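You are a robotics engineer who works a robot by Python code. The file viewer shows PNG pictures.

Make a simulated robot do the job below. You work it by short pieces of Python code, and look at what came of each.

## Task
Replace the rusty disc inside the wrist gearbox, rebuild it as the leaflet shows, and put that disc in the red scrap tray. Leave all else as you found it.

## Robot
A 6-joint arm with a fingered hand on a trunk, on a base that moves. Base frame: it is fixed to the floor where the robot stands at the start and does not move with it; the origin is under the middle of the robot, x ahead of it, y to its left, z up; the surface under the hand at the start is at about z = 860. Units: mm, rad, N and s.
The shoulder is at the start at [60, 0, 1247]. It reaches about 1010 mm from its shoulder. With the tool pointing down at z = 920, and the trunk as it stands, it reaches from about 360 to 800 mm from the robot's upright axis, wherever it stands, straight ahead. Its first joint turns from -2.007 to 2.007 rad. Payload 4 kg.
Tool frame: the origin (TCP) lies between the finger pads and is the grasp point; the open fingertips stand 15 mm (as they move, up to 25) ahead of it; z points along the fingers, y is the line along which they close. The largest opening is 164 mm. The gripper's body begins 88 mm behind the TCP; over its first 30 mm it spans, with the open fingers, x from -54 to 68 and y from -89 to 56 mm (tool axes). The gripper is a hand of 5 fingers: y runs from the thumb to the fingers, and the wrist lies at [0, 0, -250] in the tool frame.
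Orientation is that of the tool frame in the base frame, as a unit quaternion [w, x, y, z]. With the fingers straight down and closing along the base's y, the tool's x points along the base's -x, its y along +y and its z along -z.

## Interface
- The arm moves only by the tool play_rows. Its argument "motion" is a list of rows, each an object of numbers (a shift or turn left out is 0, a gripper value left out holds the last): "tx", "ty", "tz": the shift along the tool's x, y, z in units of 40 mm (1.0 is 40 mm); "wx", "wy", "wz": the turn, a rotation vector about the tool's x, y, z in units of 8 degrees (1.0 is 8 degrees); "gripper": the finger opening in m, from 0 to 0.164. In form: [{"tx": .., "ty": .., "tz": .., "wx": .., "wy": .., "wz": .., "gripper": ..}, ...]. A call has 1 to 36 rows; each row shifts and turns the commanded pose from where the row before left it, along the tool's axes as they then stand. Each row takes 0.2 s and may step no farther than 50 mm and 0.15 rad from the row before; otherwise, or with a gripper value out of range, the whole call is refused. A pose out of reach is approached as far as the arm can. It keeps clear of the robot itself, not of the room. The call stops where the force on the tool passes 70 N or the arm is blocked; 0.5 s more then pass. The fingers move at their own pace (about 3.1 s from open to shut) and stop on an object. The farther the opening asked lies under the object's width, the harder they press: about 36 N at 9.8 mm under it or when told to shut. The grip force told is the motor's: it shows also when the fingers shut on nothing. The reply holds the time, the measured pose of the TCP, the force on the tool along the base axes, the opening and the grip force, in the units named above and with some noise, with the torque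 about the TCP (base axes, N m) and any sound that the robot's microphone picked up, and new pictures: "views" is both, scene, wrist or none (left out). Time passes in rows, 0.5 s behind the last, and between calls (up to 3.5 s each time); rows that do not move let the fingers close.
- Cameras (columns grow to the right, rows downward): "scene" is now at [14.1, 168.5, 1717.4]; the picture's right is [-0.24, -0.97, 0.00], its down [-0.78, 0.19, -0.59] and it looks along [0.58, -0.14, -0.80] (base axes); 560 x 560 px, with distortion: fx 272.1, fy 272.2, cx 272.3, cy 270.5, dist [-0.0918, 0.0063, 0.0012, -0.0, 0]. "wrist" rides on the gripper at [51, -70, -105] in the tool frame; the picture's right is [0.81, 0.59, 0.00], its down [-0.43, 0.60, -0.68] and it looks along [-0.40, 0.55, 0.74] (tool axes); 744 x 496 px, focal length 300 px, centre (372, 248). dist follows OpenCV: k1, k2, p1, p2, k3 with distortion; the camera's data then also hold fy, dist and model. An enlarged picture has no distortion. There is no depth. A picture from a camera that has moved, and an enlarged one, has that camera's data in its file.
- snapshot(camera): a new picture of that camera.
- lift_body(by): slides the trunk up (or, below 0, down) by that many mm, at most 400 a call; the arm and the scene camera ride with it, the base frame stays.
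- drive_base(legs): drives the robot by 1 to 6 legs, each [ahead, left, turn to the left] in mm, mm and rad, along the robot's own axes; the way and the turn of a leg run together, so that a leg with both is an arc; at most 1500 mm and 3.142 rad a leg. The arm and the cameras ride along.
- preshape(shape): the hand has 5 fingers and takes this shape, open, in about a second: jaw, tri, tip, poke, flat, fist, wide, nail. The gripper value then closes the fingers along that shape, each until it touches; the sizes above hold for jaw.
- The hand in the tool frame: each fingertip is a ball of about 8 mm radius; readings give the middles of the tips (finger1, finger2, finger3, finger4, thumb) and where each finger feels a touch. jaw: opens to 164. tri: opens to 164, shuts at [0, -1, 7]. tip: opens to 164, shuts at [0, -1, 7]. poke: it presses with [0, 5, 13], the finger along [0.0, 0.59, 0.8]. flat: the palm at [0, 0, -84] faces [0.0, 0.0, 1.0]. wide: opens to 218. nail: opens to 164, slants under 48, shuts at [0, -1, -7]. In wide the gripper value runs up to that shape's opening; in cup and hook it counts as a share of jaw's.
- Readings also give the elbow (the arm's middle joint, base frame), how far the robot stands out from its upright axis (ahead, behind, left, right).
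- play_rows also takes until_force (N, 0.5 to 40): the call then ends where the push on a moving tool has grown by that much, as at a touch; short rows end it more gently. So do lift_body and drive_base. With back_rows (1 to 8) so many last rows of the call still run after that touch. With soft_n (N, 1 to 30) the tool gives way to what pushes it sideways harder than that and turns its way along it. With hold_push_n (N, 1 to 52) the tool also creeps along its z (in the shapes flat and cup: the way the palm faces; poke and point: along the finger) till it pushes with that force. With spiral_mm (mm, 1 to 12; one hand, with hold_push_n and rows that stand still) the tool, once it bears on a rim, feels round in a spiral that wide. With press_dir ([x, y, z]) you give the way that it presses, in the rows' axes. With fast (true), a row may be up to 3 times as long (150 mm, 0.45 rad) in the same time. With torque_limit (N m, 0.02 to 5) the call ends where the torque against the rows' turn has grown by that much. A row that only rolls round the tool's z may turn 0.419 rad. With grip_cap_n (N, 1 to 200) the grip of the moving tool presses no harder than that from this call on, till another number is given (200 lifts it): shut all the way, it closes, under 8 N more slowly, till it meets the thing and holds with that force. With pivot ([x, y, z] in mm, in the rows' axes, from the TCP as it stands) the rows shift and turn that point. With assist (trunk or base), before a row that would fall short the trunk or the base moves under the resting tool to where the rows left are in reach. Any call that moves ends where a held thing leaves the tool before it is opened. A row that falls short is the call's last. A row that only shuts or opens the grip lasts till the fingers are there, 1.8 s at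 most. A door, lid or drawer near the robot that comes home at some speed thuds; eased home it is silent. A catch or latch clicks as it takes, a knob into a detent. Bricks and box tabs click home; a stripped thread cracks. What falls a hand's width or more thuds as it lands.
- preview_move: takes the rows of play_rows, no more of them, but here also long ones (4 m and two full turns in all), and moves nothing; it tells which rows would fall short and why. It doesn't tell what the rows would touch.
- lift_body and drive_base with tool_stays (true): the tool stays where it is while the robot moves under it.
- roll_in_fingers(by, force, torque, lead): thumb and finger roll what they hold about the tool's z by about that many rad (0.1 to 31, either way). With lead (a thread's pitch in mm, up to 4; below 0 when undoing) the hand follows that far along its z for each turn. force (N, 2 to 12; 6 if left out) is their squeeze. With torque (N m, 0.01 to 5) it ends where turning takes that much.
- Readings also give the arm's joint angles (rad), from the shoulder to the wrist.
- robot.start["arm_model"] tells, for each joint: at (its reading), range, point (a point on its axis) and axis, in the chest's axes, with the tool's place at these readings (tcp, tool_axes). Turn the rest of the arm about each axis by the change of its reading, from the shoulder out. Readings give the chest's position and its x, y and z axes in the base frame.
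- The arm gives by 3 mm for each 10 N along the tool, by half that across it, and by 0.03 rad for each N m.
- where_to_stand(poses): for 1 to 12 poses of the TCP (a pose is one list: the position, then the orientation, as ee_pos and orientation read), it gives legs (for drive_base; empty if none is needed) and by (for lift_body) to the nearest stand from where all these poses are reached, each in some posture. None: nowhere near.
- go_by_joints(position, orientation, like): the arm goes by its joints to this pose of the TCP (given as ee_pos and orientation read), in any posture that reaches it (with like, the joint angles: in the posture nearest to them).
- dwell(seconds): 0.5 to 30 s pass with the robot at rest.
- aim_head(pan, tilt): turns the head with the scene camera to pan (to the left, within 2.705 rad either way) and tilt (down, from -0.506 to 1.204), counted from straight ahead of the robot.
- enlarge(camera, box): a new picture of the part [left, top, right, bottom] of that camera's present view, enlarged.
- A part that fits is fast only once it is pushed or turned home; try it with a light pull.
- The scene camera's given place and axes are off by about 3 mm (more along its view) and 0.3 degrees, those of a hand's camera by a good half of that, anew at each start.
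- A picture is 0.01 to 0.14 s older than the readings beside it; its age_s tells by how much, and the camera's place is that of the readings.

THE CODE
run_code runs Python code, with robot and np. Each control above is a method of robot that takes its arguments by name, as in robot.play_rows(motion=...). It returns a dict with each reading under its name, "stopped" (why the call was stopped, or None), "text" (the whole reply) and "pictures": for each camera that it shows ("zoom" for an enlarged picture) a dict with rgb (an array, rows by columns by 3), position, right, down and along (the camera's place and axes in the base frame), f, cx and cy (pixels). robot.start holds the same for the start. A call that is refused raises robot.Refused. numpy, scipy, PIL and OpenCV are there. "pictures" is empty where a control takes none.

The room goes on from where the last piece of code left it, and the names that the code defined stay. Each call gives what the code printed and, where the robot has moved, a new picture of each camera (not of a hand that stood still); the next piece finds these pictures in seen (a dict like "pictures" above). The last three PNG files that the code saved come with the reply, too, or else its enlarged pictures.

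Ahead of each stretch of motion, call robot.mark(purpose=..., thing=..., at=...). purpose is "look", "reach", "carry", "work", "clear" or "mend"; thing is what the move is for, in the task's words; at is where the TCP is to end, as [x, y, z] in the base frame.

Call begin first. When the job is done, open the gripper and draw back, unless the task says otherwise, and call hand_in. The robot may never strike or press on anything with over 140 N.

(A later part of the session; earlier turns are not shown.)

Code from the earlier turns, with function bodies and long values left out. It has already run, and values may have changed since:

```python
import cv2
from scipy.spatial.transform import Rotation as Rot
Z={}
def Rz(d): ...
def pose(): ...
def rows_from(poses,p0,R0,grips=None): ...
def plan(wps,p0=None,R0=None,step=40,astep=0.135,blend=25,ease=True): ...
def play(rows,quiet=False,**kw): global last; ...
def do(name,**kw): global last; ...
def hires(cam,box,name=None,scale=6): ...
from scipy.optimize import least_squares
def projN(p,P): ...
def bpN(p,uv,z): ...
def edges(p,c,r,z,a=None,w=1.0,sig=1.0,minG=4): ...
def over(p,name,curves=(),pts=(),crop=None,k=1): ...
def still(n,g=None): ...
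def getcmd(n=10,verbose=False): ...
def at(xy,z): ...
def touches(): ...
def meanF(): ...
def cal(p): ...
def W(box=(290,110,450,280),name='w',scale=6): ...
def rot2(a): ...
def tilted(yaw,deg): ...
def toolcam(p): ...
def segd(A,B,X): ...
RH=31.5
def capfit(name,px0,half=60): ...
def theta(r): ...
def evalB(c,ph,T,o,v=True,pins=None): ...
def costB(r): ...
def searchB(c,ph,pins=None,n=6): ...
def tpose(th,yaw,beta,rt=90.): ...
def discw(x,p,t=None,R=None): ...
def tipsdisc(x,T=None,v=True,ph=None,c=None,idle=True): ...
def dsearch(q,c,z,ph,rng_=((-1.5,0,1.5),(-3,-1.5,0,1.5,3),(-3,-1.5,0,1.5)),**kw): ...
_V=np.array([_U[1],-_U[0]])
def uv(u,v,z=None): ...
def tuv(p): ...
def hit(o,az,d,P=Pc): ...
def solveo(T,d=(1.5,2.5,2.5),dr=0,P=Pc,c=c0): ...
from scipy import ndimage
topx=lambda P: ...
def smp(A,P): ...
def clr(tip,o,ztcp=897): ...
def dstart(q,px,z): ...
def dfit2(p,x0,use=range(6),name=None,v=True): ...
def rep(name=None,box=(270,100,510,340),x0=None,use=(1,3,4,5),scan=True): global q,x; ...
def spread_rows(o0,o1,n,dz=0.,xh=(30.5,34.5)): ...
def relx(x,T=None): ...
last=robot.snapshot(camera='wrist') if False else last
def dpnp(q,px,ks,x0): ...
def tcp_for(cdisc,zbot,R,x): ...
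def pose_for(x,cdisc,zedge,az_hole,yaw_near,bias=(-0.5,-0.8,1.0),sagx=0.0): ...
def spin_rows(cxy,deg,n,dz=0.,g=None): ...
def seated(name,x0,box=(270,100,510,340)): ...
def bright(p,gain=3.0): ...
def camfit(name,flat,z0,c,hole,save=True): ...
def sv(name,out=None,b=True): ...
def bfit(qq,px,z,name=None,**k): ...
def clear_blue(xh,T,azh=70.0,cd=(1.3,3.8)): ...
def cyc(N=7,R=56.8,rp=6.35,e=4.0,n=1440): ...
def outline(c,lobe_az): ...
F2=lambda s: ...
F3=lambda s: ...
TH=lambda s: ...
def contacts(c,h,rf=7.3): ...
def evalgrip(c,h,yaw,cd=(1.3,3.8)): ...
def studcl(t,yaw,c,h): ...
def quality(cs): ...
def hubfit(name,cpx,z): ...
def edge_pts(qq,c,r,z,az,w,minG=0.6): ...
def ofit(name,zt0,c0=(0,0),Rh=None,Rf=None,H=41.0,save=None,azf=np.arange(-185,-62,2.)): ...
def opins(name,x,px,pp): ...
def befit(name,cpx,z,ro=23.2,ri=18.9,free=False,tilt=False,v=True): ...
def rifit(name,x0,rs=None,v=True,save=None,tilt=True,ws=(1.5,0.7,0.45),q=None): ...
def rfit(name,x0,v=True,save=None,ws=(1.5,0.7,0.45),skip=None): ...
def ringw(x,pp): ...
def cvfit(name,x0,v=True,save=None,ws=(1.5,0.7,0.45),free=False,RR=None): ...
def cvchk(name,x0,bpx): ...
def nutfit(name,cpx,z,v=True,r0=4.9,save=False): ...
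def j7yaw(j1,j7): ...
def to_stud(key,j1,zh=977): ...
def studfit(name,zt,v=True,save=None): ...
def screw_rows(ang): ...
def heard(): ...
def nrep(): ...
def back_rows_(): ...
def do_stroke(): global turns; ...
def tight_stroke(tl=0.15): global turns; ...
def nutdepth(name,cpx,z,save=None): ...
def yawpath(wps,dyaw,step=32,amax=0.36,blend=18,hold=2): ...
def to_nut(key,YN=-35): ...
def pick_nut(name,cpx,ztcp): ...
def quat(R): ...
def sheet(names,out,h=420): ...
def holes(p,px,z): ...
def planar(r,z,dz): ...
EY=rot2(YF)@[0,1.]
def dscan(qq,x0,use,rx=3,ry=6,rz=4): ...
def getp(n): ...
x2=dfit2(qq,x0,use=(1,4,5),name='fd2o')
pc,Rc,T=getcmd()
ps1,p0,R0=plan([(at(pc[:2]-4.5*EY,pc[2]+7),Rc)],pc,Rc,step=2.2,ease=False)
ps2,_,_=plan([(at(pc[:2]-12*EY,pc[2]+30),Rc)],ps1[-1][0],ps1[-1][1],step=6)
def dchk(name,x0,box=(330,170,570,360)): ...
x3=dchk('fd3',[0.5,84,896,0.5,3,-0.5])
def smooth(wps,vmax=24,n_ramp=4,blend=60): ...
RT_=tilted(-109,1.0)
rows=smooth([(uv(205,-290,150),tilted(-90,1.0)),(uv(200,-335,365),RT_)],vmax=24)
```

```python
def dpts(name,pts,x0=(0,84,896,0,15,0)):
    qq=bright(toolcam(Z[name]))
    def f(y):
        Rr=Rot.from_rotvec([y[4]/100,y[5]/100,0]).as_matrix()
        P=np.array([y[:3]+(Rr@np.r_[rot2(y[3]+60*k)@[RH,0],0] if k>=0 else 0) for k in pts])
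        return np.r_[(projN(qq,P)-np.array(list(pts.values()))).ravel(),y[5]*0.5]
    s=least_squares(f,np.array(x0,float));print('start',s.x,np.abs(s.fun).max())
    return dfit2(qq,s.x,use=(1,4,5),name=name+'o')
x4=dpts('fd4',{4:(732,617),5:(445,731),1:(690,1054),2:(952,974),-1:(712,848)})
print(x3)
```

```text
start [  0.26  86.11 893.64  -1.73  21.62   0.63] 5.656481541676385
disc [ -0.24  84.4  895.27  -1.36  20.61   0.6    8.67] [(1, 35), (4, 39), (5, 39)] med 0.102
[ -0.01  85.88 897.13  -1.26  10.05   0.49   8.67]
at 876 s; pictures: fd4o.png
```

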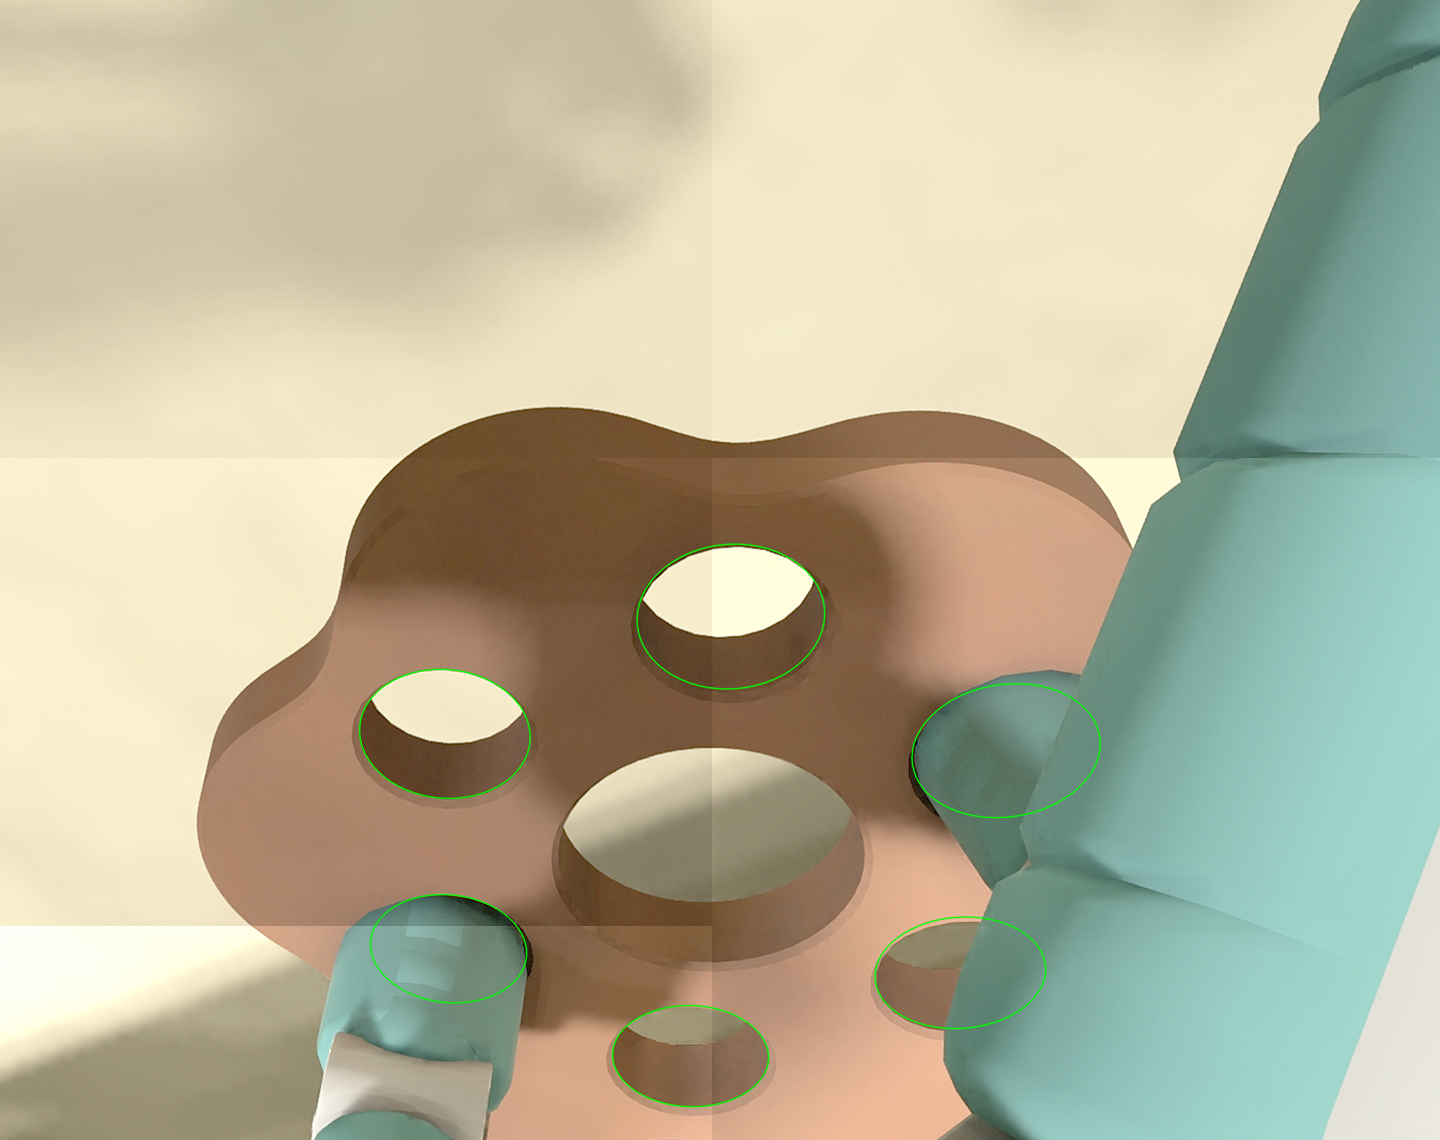

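```python
def dfull(name,x0,TH=8.1,save=None,v=True):
    qq=bright(toolcam(getp(name)));img=np.ascontiguousarray(qq['rgb'])
    g=cv2.GaussianBlur(cv2.cvtColor(img,cv2.COLOR_RGB2LAB).astype(np.float32),(0,0),1.3)
    x=np.array(list(x0[:6])+[TH],float)
    def frame(y): return Rot.from_rotvec([y[4]/100,y[5]/100,0]).as_matrix()
    def toplane(y,uvv,dz):
        Rr=frame(y);n=Rr[:,2];c=y[:3]+dz*n
        d=qq['along']+((uvv[:,0]-qq['cx'])/qq['f'])[:,None]*qq['right']+((uvv[:,1]-qq['cy'])/qq['f'])[:,None]*qq['down']
        return ((qq['position']+d*(((c-qq['position'])@n)/(d@n))[:,None])-y[:3])@Rr
    H=[(k,8.67) for k in (1,2,4,5)]+[(-1,15.3)]
    hc=lambda y,k:(rot2(y[3]+60*k)@[RH,0] if k>=0 else np.zeros(2))
    for w in (9,5,3,2.5):
        E=[];Rr=frame(x);cam=(qq['position']-x[:3])@Rr
        for k,r_ in H:
            c=hc(x,k);a0=np.arctan2(*(cam[:2]-c)[::-1])
            for kind,dz,rr,az in (('near',0.6,r_+0.6,np.radians(np.arange(-45,46,4.))),('far',0,r_,np.radians(np.arange(95,266,4.))),('low',-x[6],r_,np.radians(np.arange(145,216,4.)))):
                pt=lambda rq:projN(qq,np.c_[c+rq*np.c_[np.cos(a0+az),np.sin(a0+az)],0*az+dz]@Rr.T+x[:3])
                u0=pt(rr);nn=pt(rr+0.2)-u0;tt=np.gradient(u0,axis=0);nn=np.c_[tt[:,1],-tt[:,0]];nn/=np.linalg.norm(nn,axis=1)[:,None]
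                s=np.arange(-w,w+.01,0.25);Pp=u0[:,None]+s[None,:,None]*nn[:,None]
                sm=lambda o:np.stack([ndimage.map_coordinates(g[...,j],[(Pp+o*nn[:,None])[...,1],(Pp+o*nn[:,None])[...,0]],order=1) for j in range(3)],-1)
                G_=np.linalg.norm(sm(0.8)-sm(-0.8),axis=-1);i=G_.argmax(1);ok=(i>0)&(i<len(s)-1)&(G_.max(1)>2.5)
                uu=Pp[np.arange(len(i)),i][ok]
                if k==2: uu=uu[uu[:,0]<935] if len(uu) else uu
                if len(uu): E.append((k,r_,kind,uu))
        def f(y):
            out=[]
            for k,r_,kind,uu in E:
                d=lambda dz:np.linalg.norm(toplane(y,uu,dz)[:,:2]-hc(y,k),axis=1)
                out.append(np.maximum(d(0.6)-r_-0.6,d(0)-r_) if kind=='near' else d(0)-r_ if kind=='far' else np.maximum(d(-y[6])-r_,d(-y[6]-0.6)-r_-0.6))
            return np.r_[np.concatenate(out),(y[6]-TH)*1.0]
        so=least_squares(f,x,loss='cauchy',f_scale=0.1);x=so.x
    if v: print(name,x,len(so.fun),'med %.3f'%np.median(np.abs(so.fun)))
    if save: over(qq,save,pts=[e[3] for e in E])
    return x
y3=dfull('fd3',x3);y4=dfull('fd4',x4,save='fd4o');y2=dfull('fd2',x2)
def depth(y,T):
    Rr=Rot.from_rotvec([y[4]/100,y[5]/100,0]).as_matrix()@Rz(y[3])
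    return [(Rr.T@(np.array([-w[0],w[1],900-w[2]])-y[:3])).round(2) for w in T]
print(depth(y2,[[30.88,75.89,6.39],[-31.94,78.97,5.28]]))
print(depth(y3,[[31.97,81.93,4.03],[-31.14,81.83,3.]]),depth(y3,[[40.2,86.3,4.3],[-38.7,83.8,3.6]]))
print(depth(y4,[[32.06,80.07,3.75],[-30.98,79.81,4.8]]),depth(y4,[[40.0,84.2,3.9],[-39.1,83.4,5.3]]))
```

```text
fd3 [ -0.13  85.55 897.36  -1.22  10.1    0.69   8.67] 349 med 0.043
fd4 [ -0.54  83.75 896.05  -1.38  20.11   2.     8.57] 345 med 0.035
fd2 [  0.97  80.28 894.98   1.48   1.97  -1.2    8.72] 349 med 0.049
[array([-31.96,  -3.58,  -0.9 ]), array([30.92, -2.12, -0.6 ])]
[array([-31.74,  -4.43,  -1.24]), array([31.35, -3.06,  0.23])] [array([-40.06,  -0.29,  -2.  ]), array([38.87, -1.  , -0.51])]
[array([-31.42,  -4.39,   0.31]), array([31.61, -3.21,  0.58])] [array([-39.45,  -0.58,  -0.82]), array([39.66,  0.42, -0.46])]
at 876 s; pictures: fd4o.png
```

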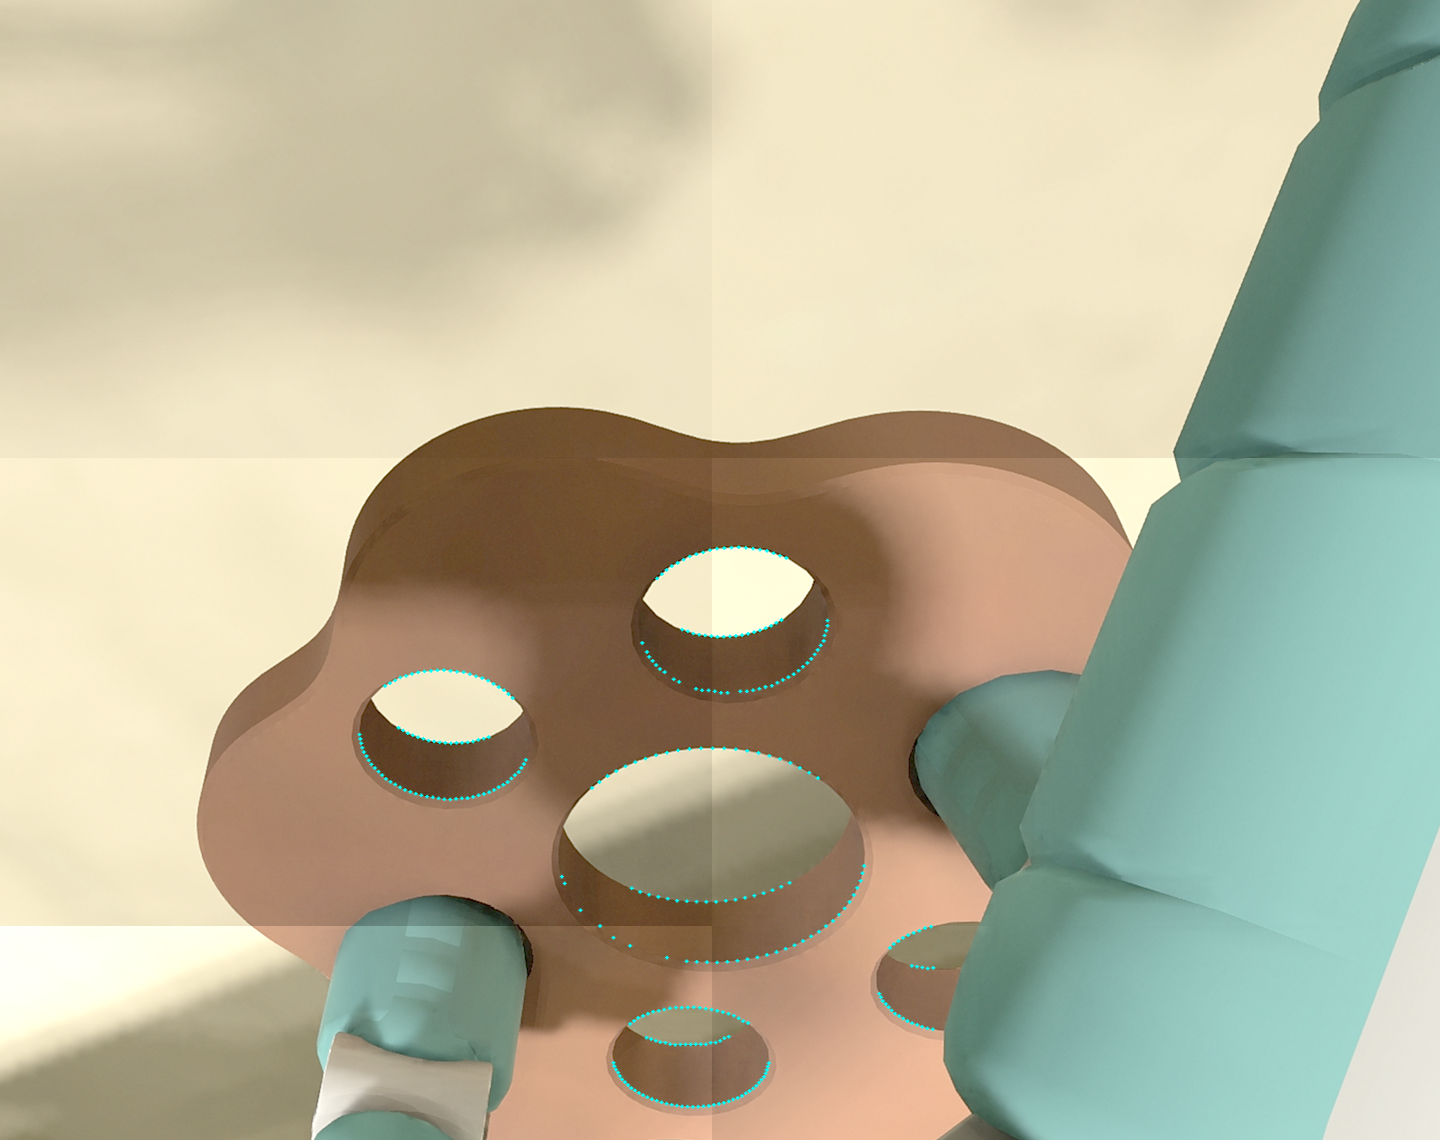

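```python
for n in ('g9','g10','g11','g12','g13'):
    qq=bright(toolcam(getp(n)));best=None
    for tl in (2,6,10,14,18):
        y0=dscan(qq,[0,85,896.5,-0.6,tl,0.4],(1,4,5),rx=1.2,ry=2.4,rz=1.6)
        try:
            import io,contextlib
            b_=io.StringIO()
            with contextlib.redirect_stdout(b_): y=dfull(n,y0)
            s_=b_.getvalue().strip();m_=float(s_.split('med')[1])
            if best is None or m_<best[0]: best=(m_,s_)
        except Exception as e: pass
    print(getp(n)['t'],best[1])
```

```text
484.4 g9 [ -0.07  84.66 896.97  -0.6    2.81   0.56   7.1 ] 292 med 0.048
487.1 g10 [ -0.03  85.45 897.33  -0.7    9.29   0.38   8.79] 316 med 0.034
489.1 g11 [  0.47  85.24 896.65  -0.01  17.26   0.36   8.7 ] 353 med 0.038
489.1 g12 [  0.51  85.32 896.6   -0.01  17.32   0.39   8.71] 219 med 0.036
492.1 g13 [  0.2   85.22 896.89  -0.61   4.18   0.29   8.7 ] 365 med 0.050
at 876 s; pictures: none, as the robot has not moved
```

```python
print('disc far edge v',tuv(pose()[0][:2])[1]+84+54.4)
do('lift_body',by=400)
def dck(name,y0):
    W((330,170,570,360),name,6);T=getcmd()[2];best=None
    qq=bright(toolcam(Z[name]))
    for tl in (y0[4]-4,y0[4],y0[4]+4,y0[4]+8):
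        y1=np.array(y0[:6],float);y1[4]=tl
        y1=dscan(qq,y1,(1,4,5),rx=1.2,ry=2.4,rz=1.6);b_=io.StringIO()
        try:
            with contextlib.redirect_stdout(b_): y=dfull(name,y1)
        except Exception: continue
        s_=b_.getvalue().strip();m_=float(s_.split('med')[1])
        if best is None or m_<best[0]: best=(m_,s_,y)
    print(last['time_s'],best[1]);C=touches()
    print('tips',depth(best[2],T[1:3]),'touch',depth(best[2],[c_ for c_ in C[1:3] if c_ is not None]));return best[2]
y5=dck('fd5',y4)
```

```text
disc far edge v -195.90341450455495
{'stopped': None, 'time_s': 881.5, 'ee_pos': [240.1, 134.5, 762.0], 'force': [0.6, -0.9, -4.8], 'moment': [0.1, 0.34, 0.02], 'grip_width': 150.5, 'finger_force': 0.1, 'joint angles': [-0.499, 0.333, 0.0, 2.295, 0.023, 0.539, 0.473]} yaw -108.8 zaxis [  -2.9    0.6 -100. ]
   > touch: [-, [38.6, 82.7, 3.7], [-40.1, 84.3, 3.6], -, -]
   > stops so far: 2, the hardest at 105 N
881.5 fd5 [  0.49  84.14 896.55  -0.1   21.57   0.63   8.62] 350 med 0.038
tips [array([-31.44,  -4.17,   0.22]), array([31.35, -2.8 ,  1.12])] touch [array([-39.08,  -1.55,  -0.19]), array([39.61,  0.22,  0.06])]
at 881 s; pictures: scene, wrist, fd5.png
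```

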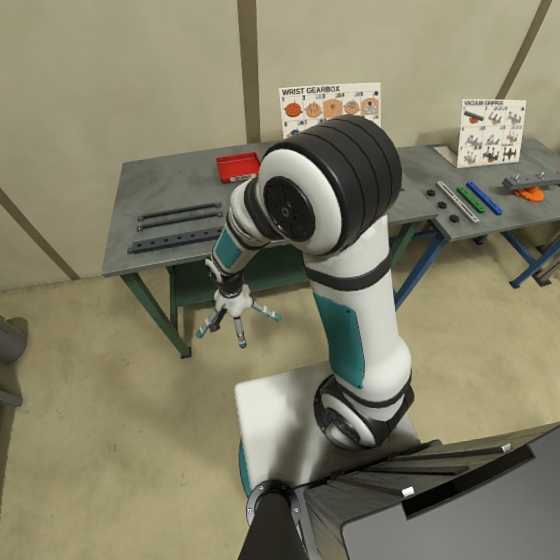

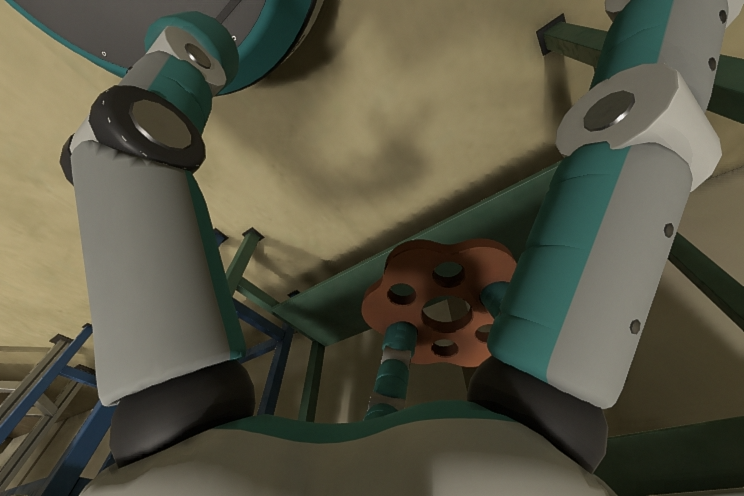

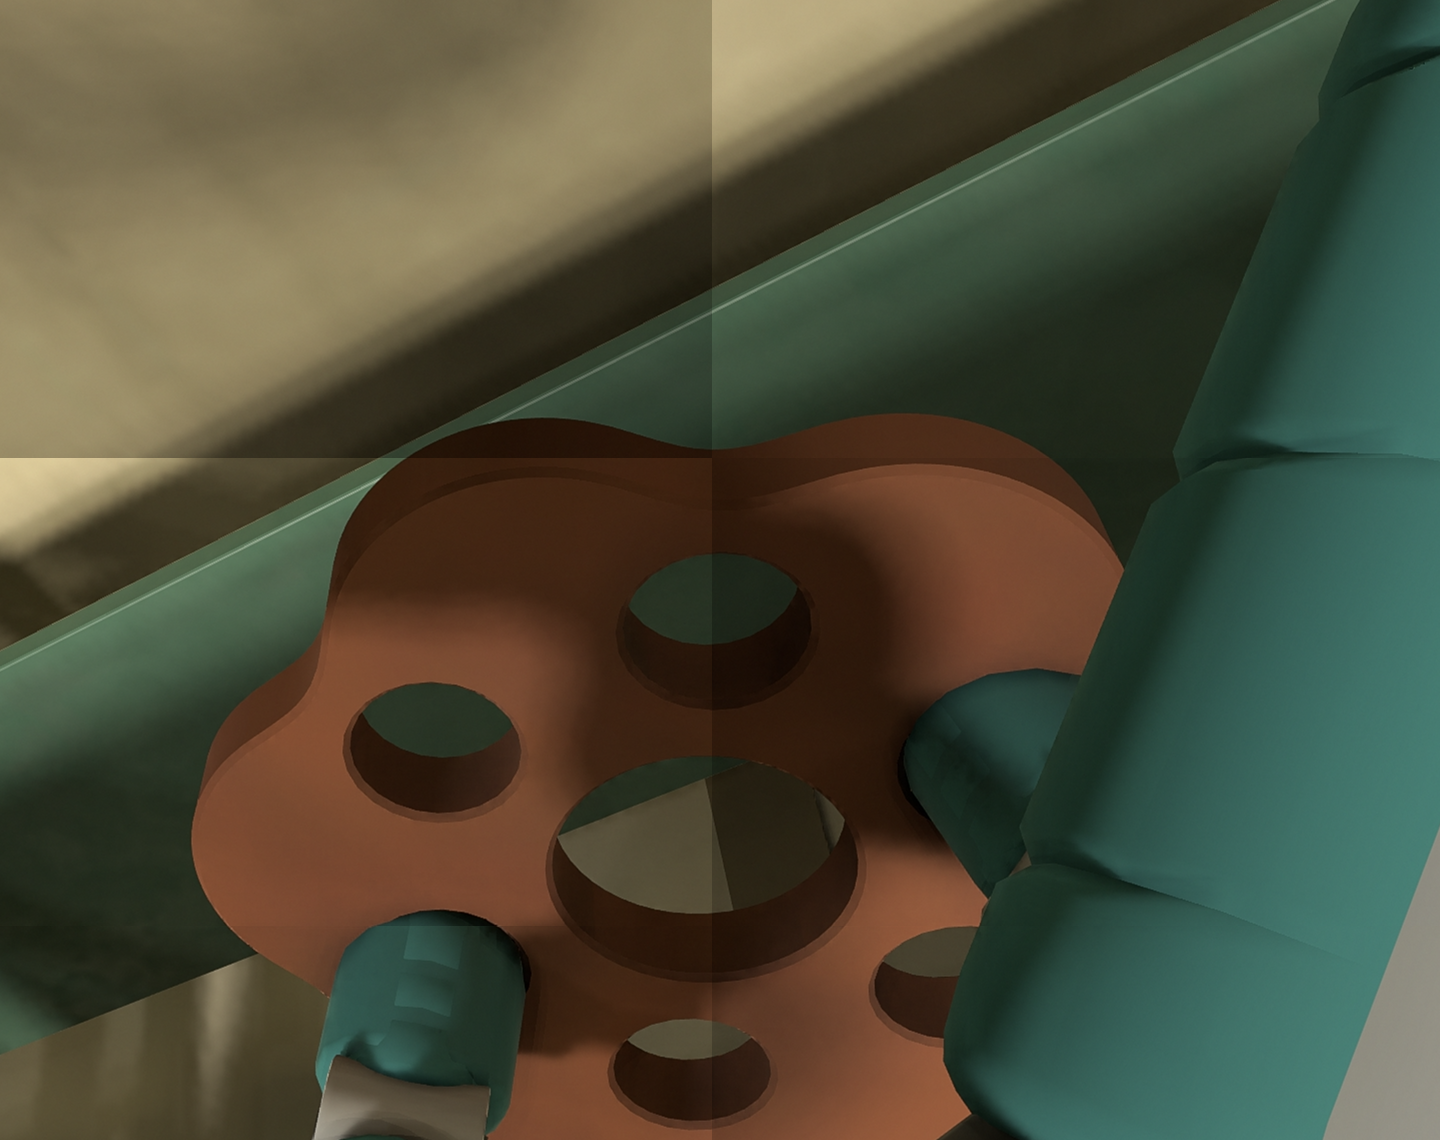

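```python
do('lift_body',by=220)
print(pose()[0],last['force'])
if last['stopped'] is None and last['force'][2]<-2.5 and pose()[0][2]>970:
    rows=smooth([(uv(200,-100,985),RT_)],vmax=28,n_ramp=3)
    play(rows+still(1));print(len(rows))
y6=dck('fd6',y5)
```

```text
{'stopped': None, 'time_s': 884.8, 'ee_pos': [239.9, 133.5, 983.2], 'force': [-0.3, 1.0, -4.8], 'moment': [0.13, 0.36, -0.01], 'grip_width': 152.7, 'finger_force': 0.0, 'joint angles': [-0.499, 0.332, 0.0, 2.297, 0.023, 0.539, 0.473]} yaw -108.8 zaxis [  -2.9    0.6 -100. ]
   > touch: [-, [40.0, 83.8, 4.2], [-39.1, 84.1, 3.9], -, -]
   > stops so far: 2, the hardest at 105 N
[239.9 133.5 983.2] [-0.3, 1.0, -4.8]
{'stopped': None, 'time_s': 887.5, 'ee_pos': [463.2, 56.1, 984.3], 'force': [-0.6, -0.1, -4.7], 'moment': [0.12, 0.38, 0.01], 'grip_width': 152.1, 'finger_force': 0.0, 'joint angles': [-0.311, 0.763, 0.0, 1.532, 0.009, 0.874, 0.298]} yaw -108.8 zaxis [  -2.9    0.6 -100. ]
   > touch: [-, [39.9, 83.9, 4.2], [-39.4, 84.0, 3.7], -, -]
   > joints allow a turn about the tool's z of: [2.618, -3.316]
   > stops so far: 2, the hardest at 105 N
12
887.5 fd6 [  0.02  84.44 895.95  -0.8   26.57   0.94   8.59] 341 med 0.035
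tips [array([-32.02,  -3.87,   0.76]), array([32.04, -2.86,  1.49])] touch [array([-39.9 ,  -1.16,  -0.38]), array([39.38,  0.27,  0.82])]
at 888 s; pictures: scene, wrist, fd6.png
```

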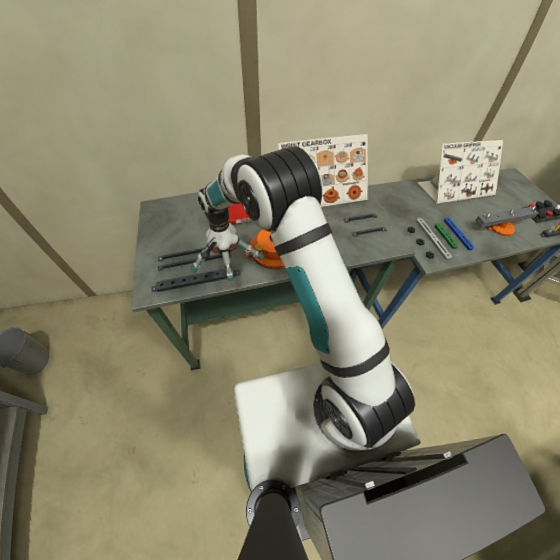

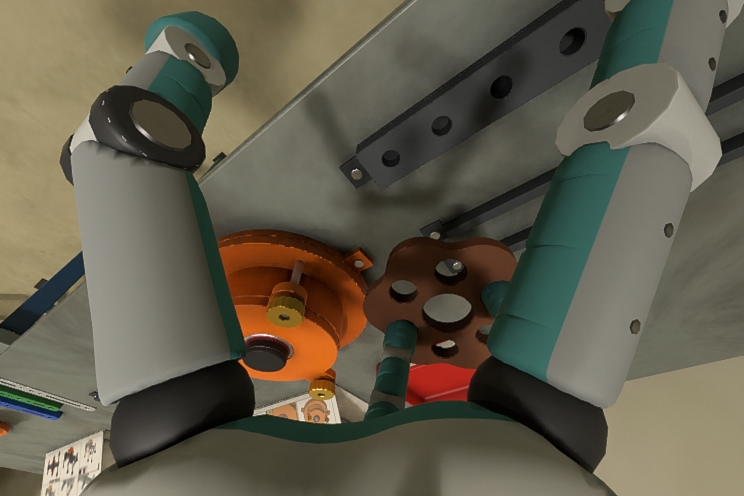

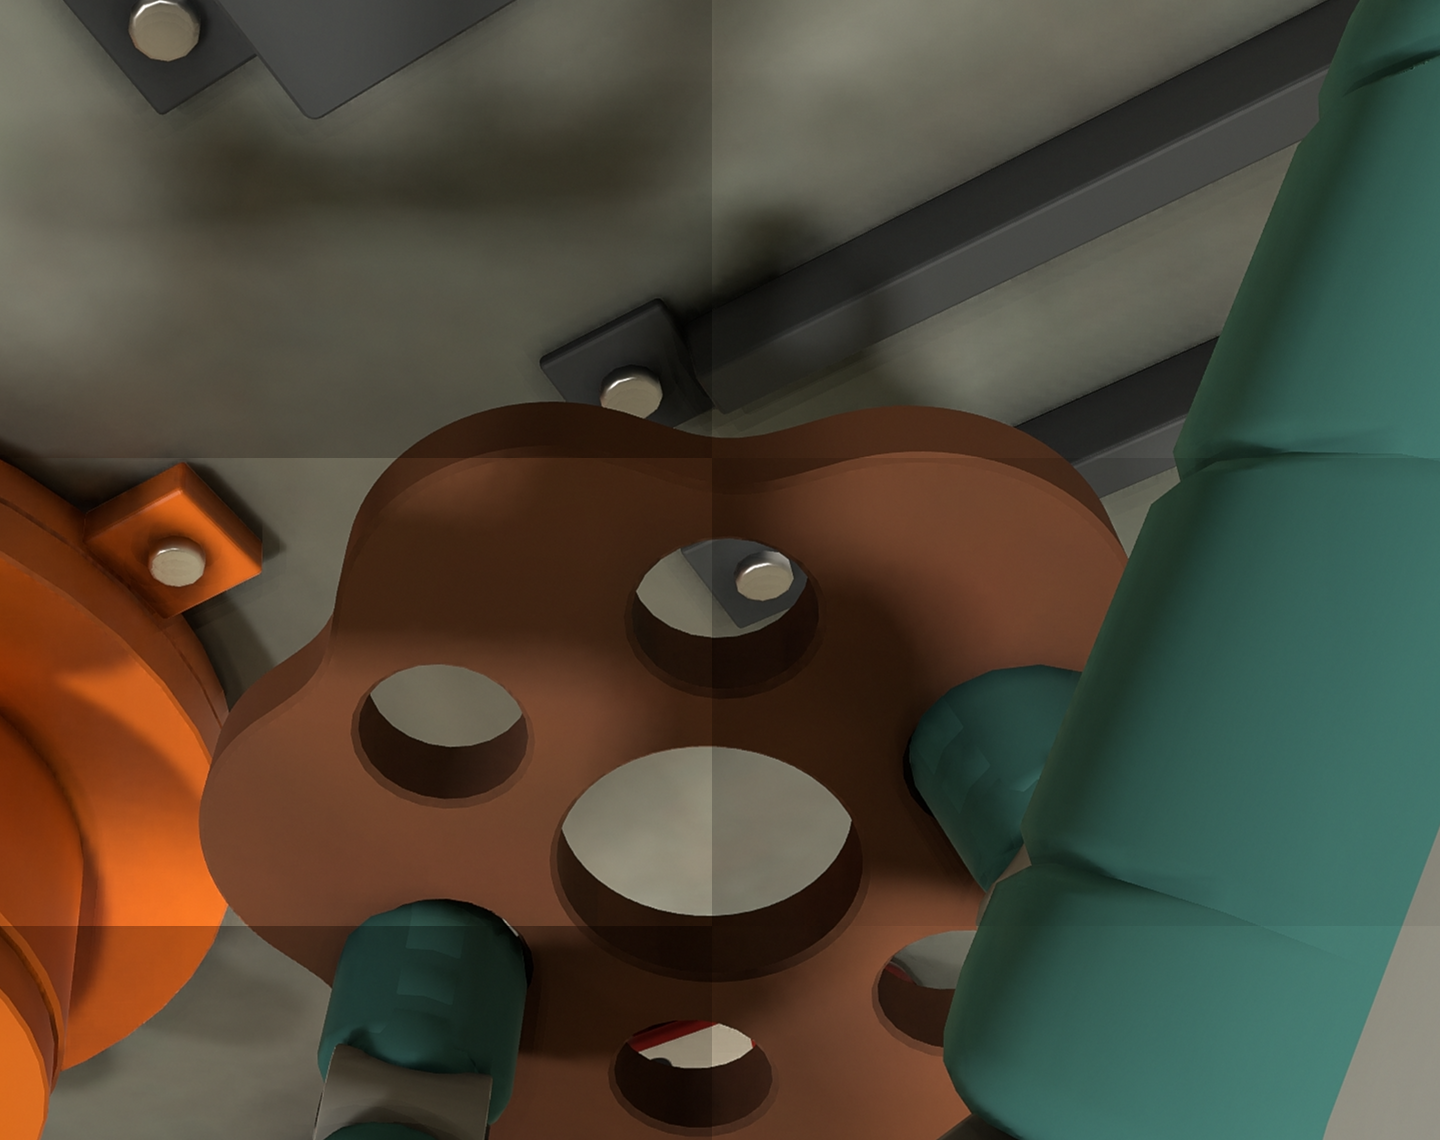

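```python
do('drive_base',legs=[[200,0,0]]);print(tuv(pose()[0][:2]),last['force'])
RP=tilted(-109,7.0)
if last['stopped'] is None and last['force'][2]<-2.5:
    rows=smooth([(uv(92,174,982),tilted(-109,5.0)),(uv(80,180,938),RP)],vmax=24,n_ramp=3,blend=35)
    pv=robot.preview_move(motion=rows)['text'];print(len(rows),pv[:60])
    if pv.startswith('every'): play(rows+still(1))
p=W((300,130,620,400),'tr0',4)
s_=hires('scene',(190,180,310,290),'trs',6)
```

```text
{'stopped': None, 'time_s': 892.9, 'ee_pos': [648.8, -10.5, 983.8], 'force': [0.1, -0.7, -4.4], 'moment': [0.12, 0.36, -0.01], 'grip_width': 150.9, 'finger_force': 0.0, 'joint angles': [-0.312, 0.761, 0.0, 1.534, 0.007, 0.871, 0.298]} yaw -109.0 zaxis [  -2.8    0.5 -100. ]
   > touch: [-, [40.4, 84.2, 4.0], [-39.2, 83.3, 3.8], -, -]
   > stops so far: 2, the hardest at 105 N
[197.3   99.55] [0.1, -0.7, -4.4]
10 every row is in reach
fingertips at the last pose, as now be
{'stopped': None, 'time_s': 895.5, 'ee_pos': [687.6, -146.2, 935.9], 'force': [0.2, 0.7, -3.9], 'moment': [0.11, 0.33, 0.02], 'grip_width': 152.7, 'finger_force': 0.0, 'joint angles': [-0.099, 1.059, 0.0, 1.115, 0.014, 1.094, 0.084]} yaw -108.9 zaxis [-12.3   4.2 -99.1]
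   > touch: [-, [39.9, 83.9, 3.9], [-38.9, 83.6, 3.4], -, -]
   > joints allow a turn about the tool's z of: [2.793, -2.967]
   > stops so far: 2, the hardest at 105 N
at 896 s; pictures: scene, wrist, tr0.png, trs.png
```

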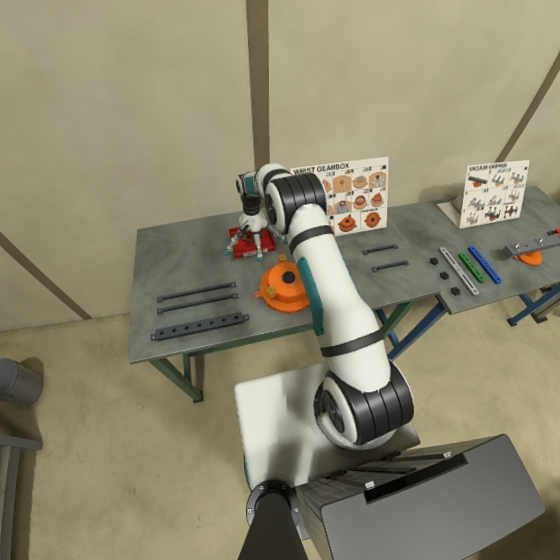

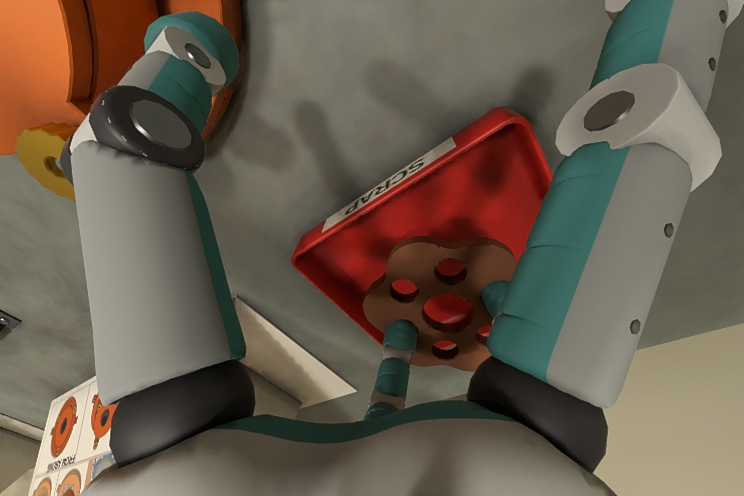

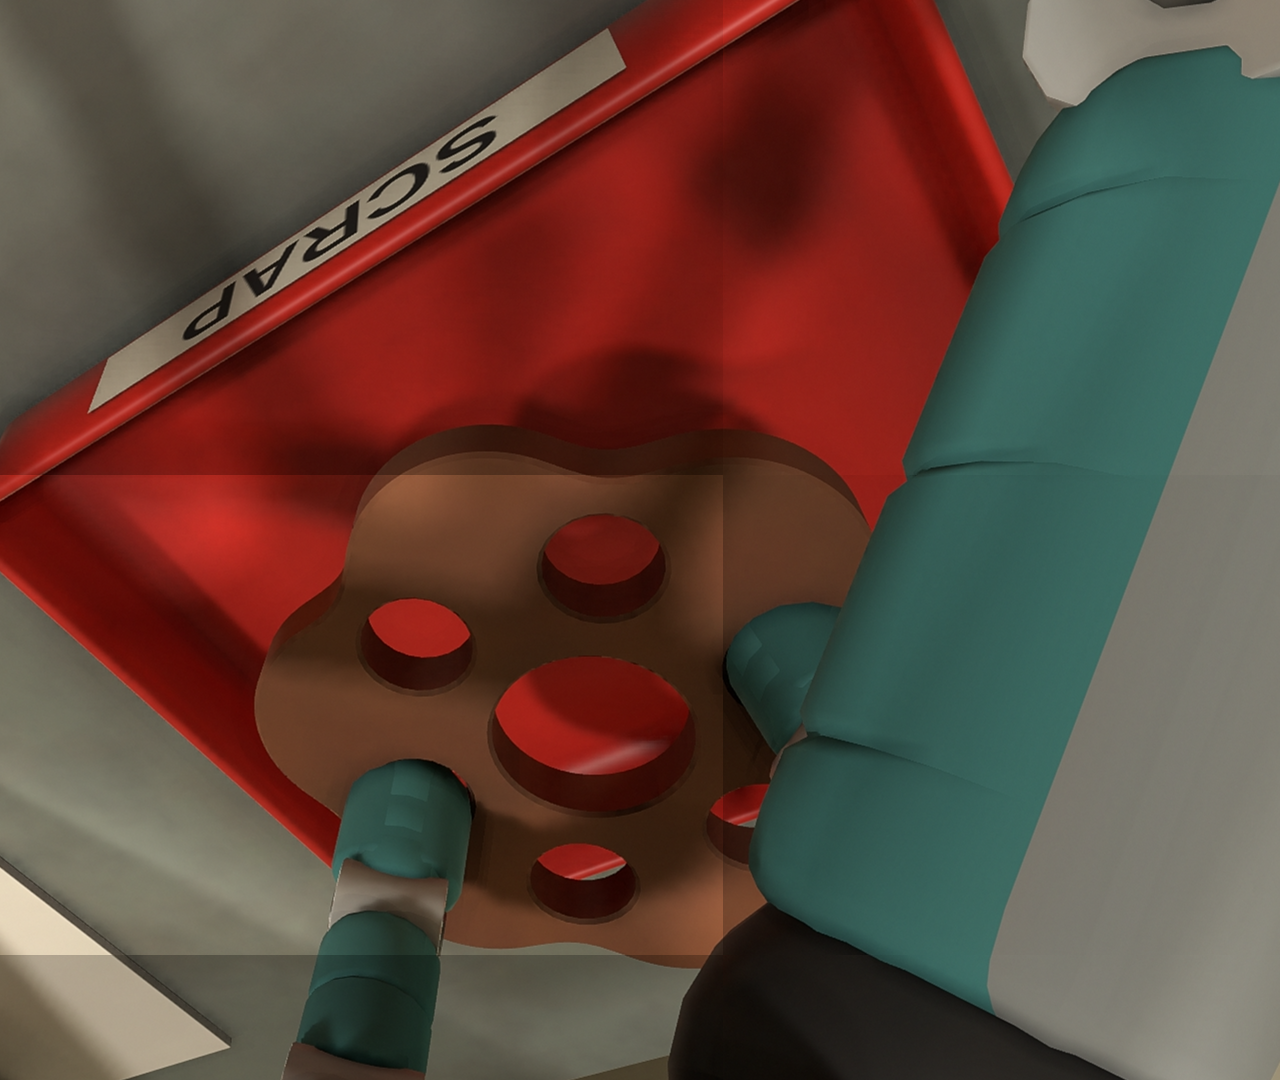

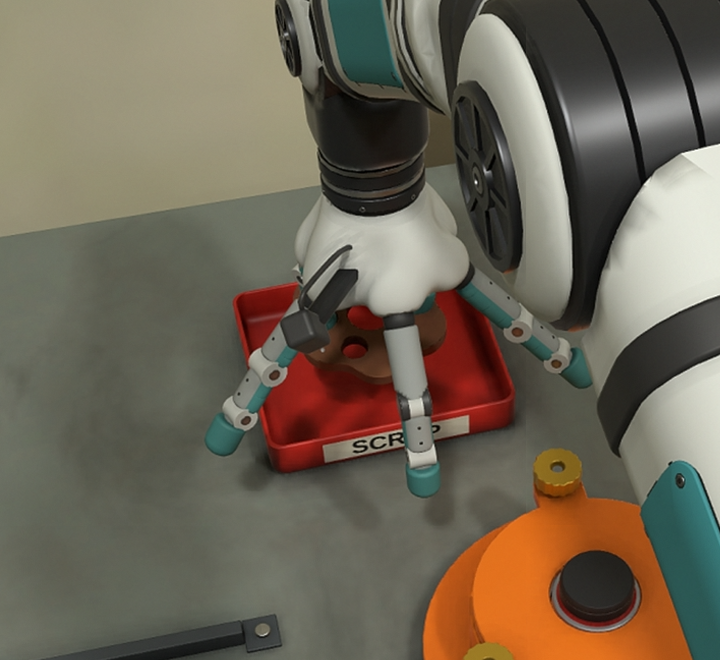

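```python
full=cal(seen['wrist'])
for zr in (885,890):
    print(zr,[tuv(bpN(full,np.array(px_,float),zr)[:2]) for px_ in [(528,116),(291,260),(383,346),(552,182),(410,184)]])
    print('  scene',[tuv(bpN(s_,np.array(px_,float),zr)[:2]) for px_ in [(271,448),(517,400),(233,296)]])
print('foot',[tuv(bpN(full,np.array(px_,float),860)[:2]) for px_ in [(500,106),(303,235)]],'scene',[tuv(bpN(s_,np.array(px_,float),860)[:2]) for px_ in [(280,473),(510,427)]])
print('cap',tuv(bpN(s_,np.array([597,577.]),943.5)[:2]))
c_,n_=discw(y6,Z['tr0']);print('disc',tuv(c_[:2]),c_[2],n_)
```

```text
885 [array([167.61, 189.92]), array([ -3.68, 191.92]), array([ -2.96, 310.31]), array([166.65, 231.84]), array([ 99.51, 188.71])]
  scene [array([160.96, 195.19]), array([ -7.51, 196.58]), array([164.07, 340.93])]
890 [array([166.64, 187.88]), array([  0.51, 189.82]), array([  1.21, 304.64]), array([165.7 , 228.54]), array([100.6 , 186.71])]
  scene [array([161.11, 190.94]), array([ -6.34, 192.33]), array([164.2, 335.8])]
foot [array([161.55, 186.07]), array([  1.92, 189.3 ])] scene [array([157.91, 193.34]), array([ -2.46, 195.14])]
cap [-4.61  3.49]
disc [ 81.38 261.59] 921.2332973640156 [-0.13  0.03  0.99]
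at 896 s; pictures: none, as the robot has not moved
```

```python
pc,Rc,_=getcmd(verbose=True);t2=pc[:2]+1.0*_V
ps1,p0,R0=plan([(at(t2,pc[2]-36),Rc)],pc,Rc,step=5,ease=False)
ps2,_,_=plan([(at(t2,pc[2]-54),Rc)],ps1[-1][0],ps1[-1][1],step=3,ease=False)
play(rows_from(ps1+ps2,p0,R0)+still(2),until_force=6);print(meanF())
y7=dck('fd7',np.r_[y6[:4],14,y6[5]])
c_,n_=discw(y7,Z['fd7']);print('disc',tuv(c_[:2]),c_[2],n_)
s_=hires('scene',(205,205,295,285),'trs',7)
```

```text
cmd [ 686.37 -147.74  937.94] yaw -109.11 z [-11.57   4.12 -99.24] rms 0.26 10
{'stopped': "stopped in row 16: the force on the tool changed by as much as was asked; the commanded pose now lies on the row's line, as far along as the tool got", 'time_s': 899.2, 'ee_pos': [690.6, -147.6, 885.6], 'force': [-1.1, 0.5, 0.1], 'moment': [-0.16, 0.09, 0.0], 'grip_width': 151.1, 'finger_force': 0.1, 'joint angles': [-0.099, 1.154, 0.0, 1.077, 0.012, 1.023, 0.082]} yaw -108.8 zaxis [-11.    3.7 -99.3]
   > mean force: [-1.55, 1.22, 4.98]
   > touch: [-, [38.9, 82.9, 3.8], [-39.1, 83.5, 3.8], -, -]
   > joints allow a turn about the tool's z of: [2.793, -2.967]
   > stops so far: 2, the hardest at 105 N
   > stopped in row 16: the force on the tool changed by as much as was asked; the commanded pose now lies on the row's line, as far along as the tool got
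[-1.55  1.22  4.98]
899.2 fd7 [  0.25  84.5  896.14  -0.76  11.38   0.37   8.63] 366 med 0.042
tips [array([-32.19,  -5.01,   0.32]), array([31.83, -3.21,  0.46])] touch [array([-39.13,  -2.11,   0.1 ]), array([38.86, -0.47,  0.32])]
disc [ 81.95 266.02] 872.5465132556026 [ 0. -0.  1.]
at 899 s; pictures: scene, wrist, fd7.png, trs.png
```

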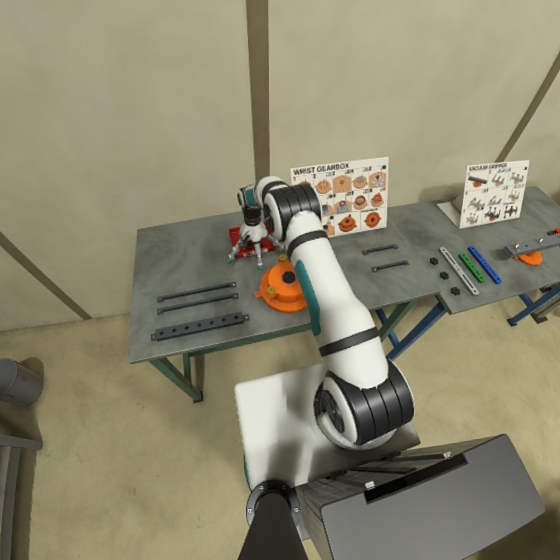

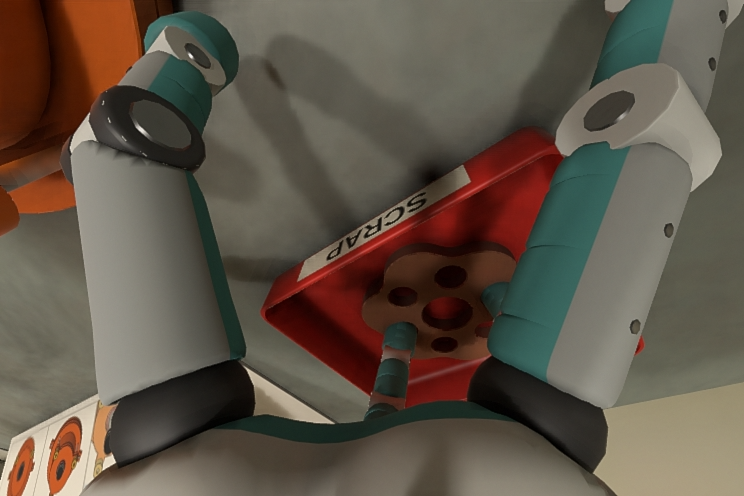

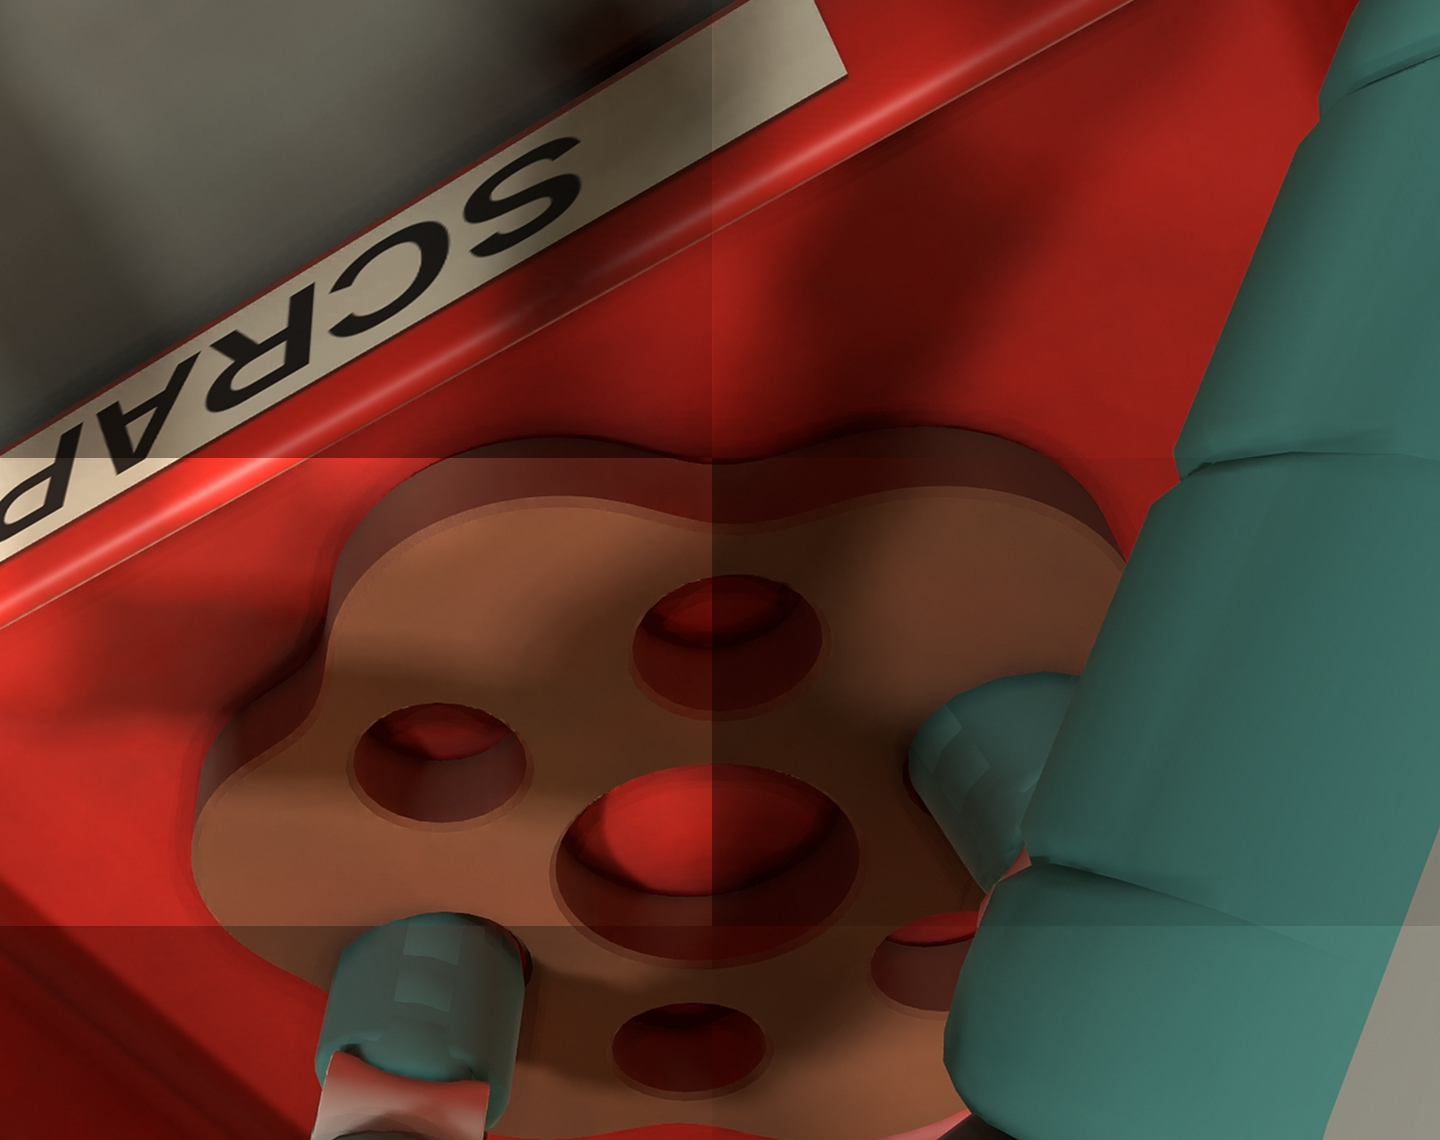

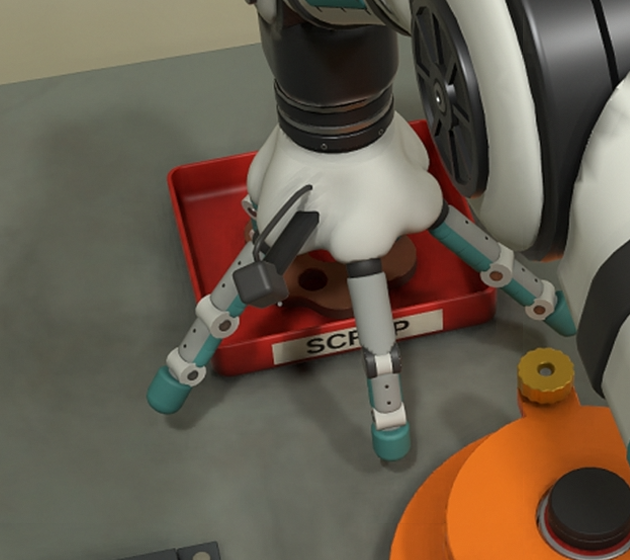

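```python
pc,Rc,_=getcmd()
robot.mark(purpose='clear',thing='rusty disc',at=[float(v_) for v_ in uv(150,60,1080.)])
rows=spread_rows(152,90,8,dz=-1.0)
gs=[r_['gripper'] for r_ in rows]
rows=[{'gripper':gs[0]}]+[dict(r_,gripper=gs[min(i+1,7)]) for i,r_ in enumerate(rows)]
play(rows+still(3));print(meanF(),touches())
p=W((300,130,560,350),'tr1',5)
```

```text
{'stopped': None, 'time_s': 903.0, 'ee_pos': [721.9, -158.2, 887.2], 'force': [-0.1, 1.1, 0.8], 'moment': [0.0, -0.02, 0.0], 'grip_width': 89.5, 'finger_force': 0.0, 'joint angles': [-0.094, 1.269, 0.0, 0.848, 0.016, 1.136, 0.077]} yaw -108.8 zaxis [-10.7   3.9 -99.4]
   > mean force: [-0.17, 0.2, 0.72]
   > touch: [-, -, [-33.9, 49.7, 7.9], -, -]
   > joints allow a turn about the tool's z of: [2.793, -2.967]
   > stops so far: 2, the hardest at 105 N
[-0.17  0.2   0.72] [None, None, [-33.9, 49.7, 7.9], None, None]
at 903 s; pictures: scene, wrist, tr1.png
```

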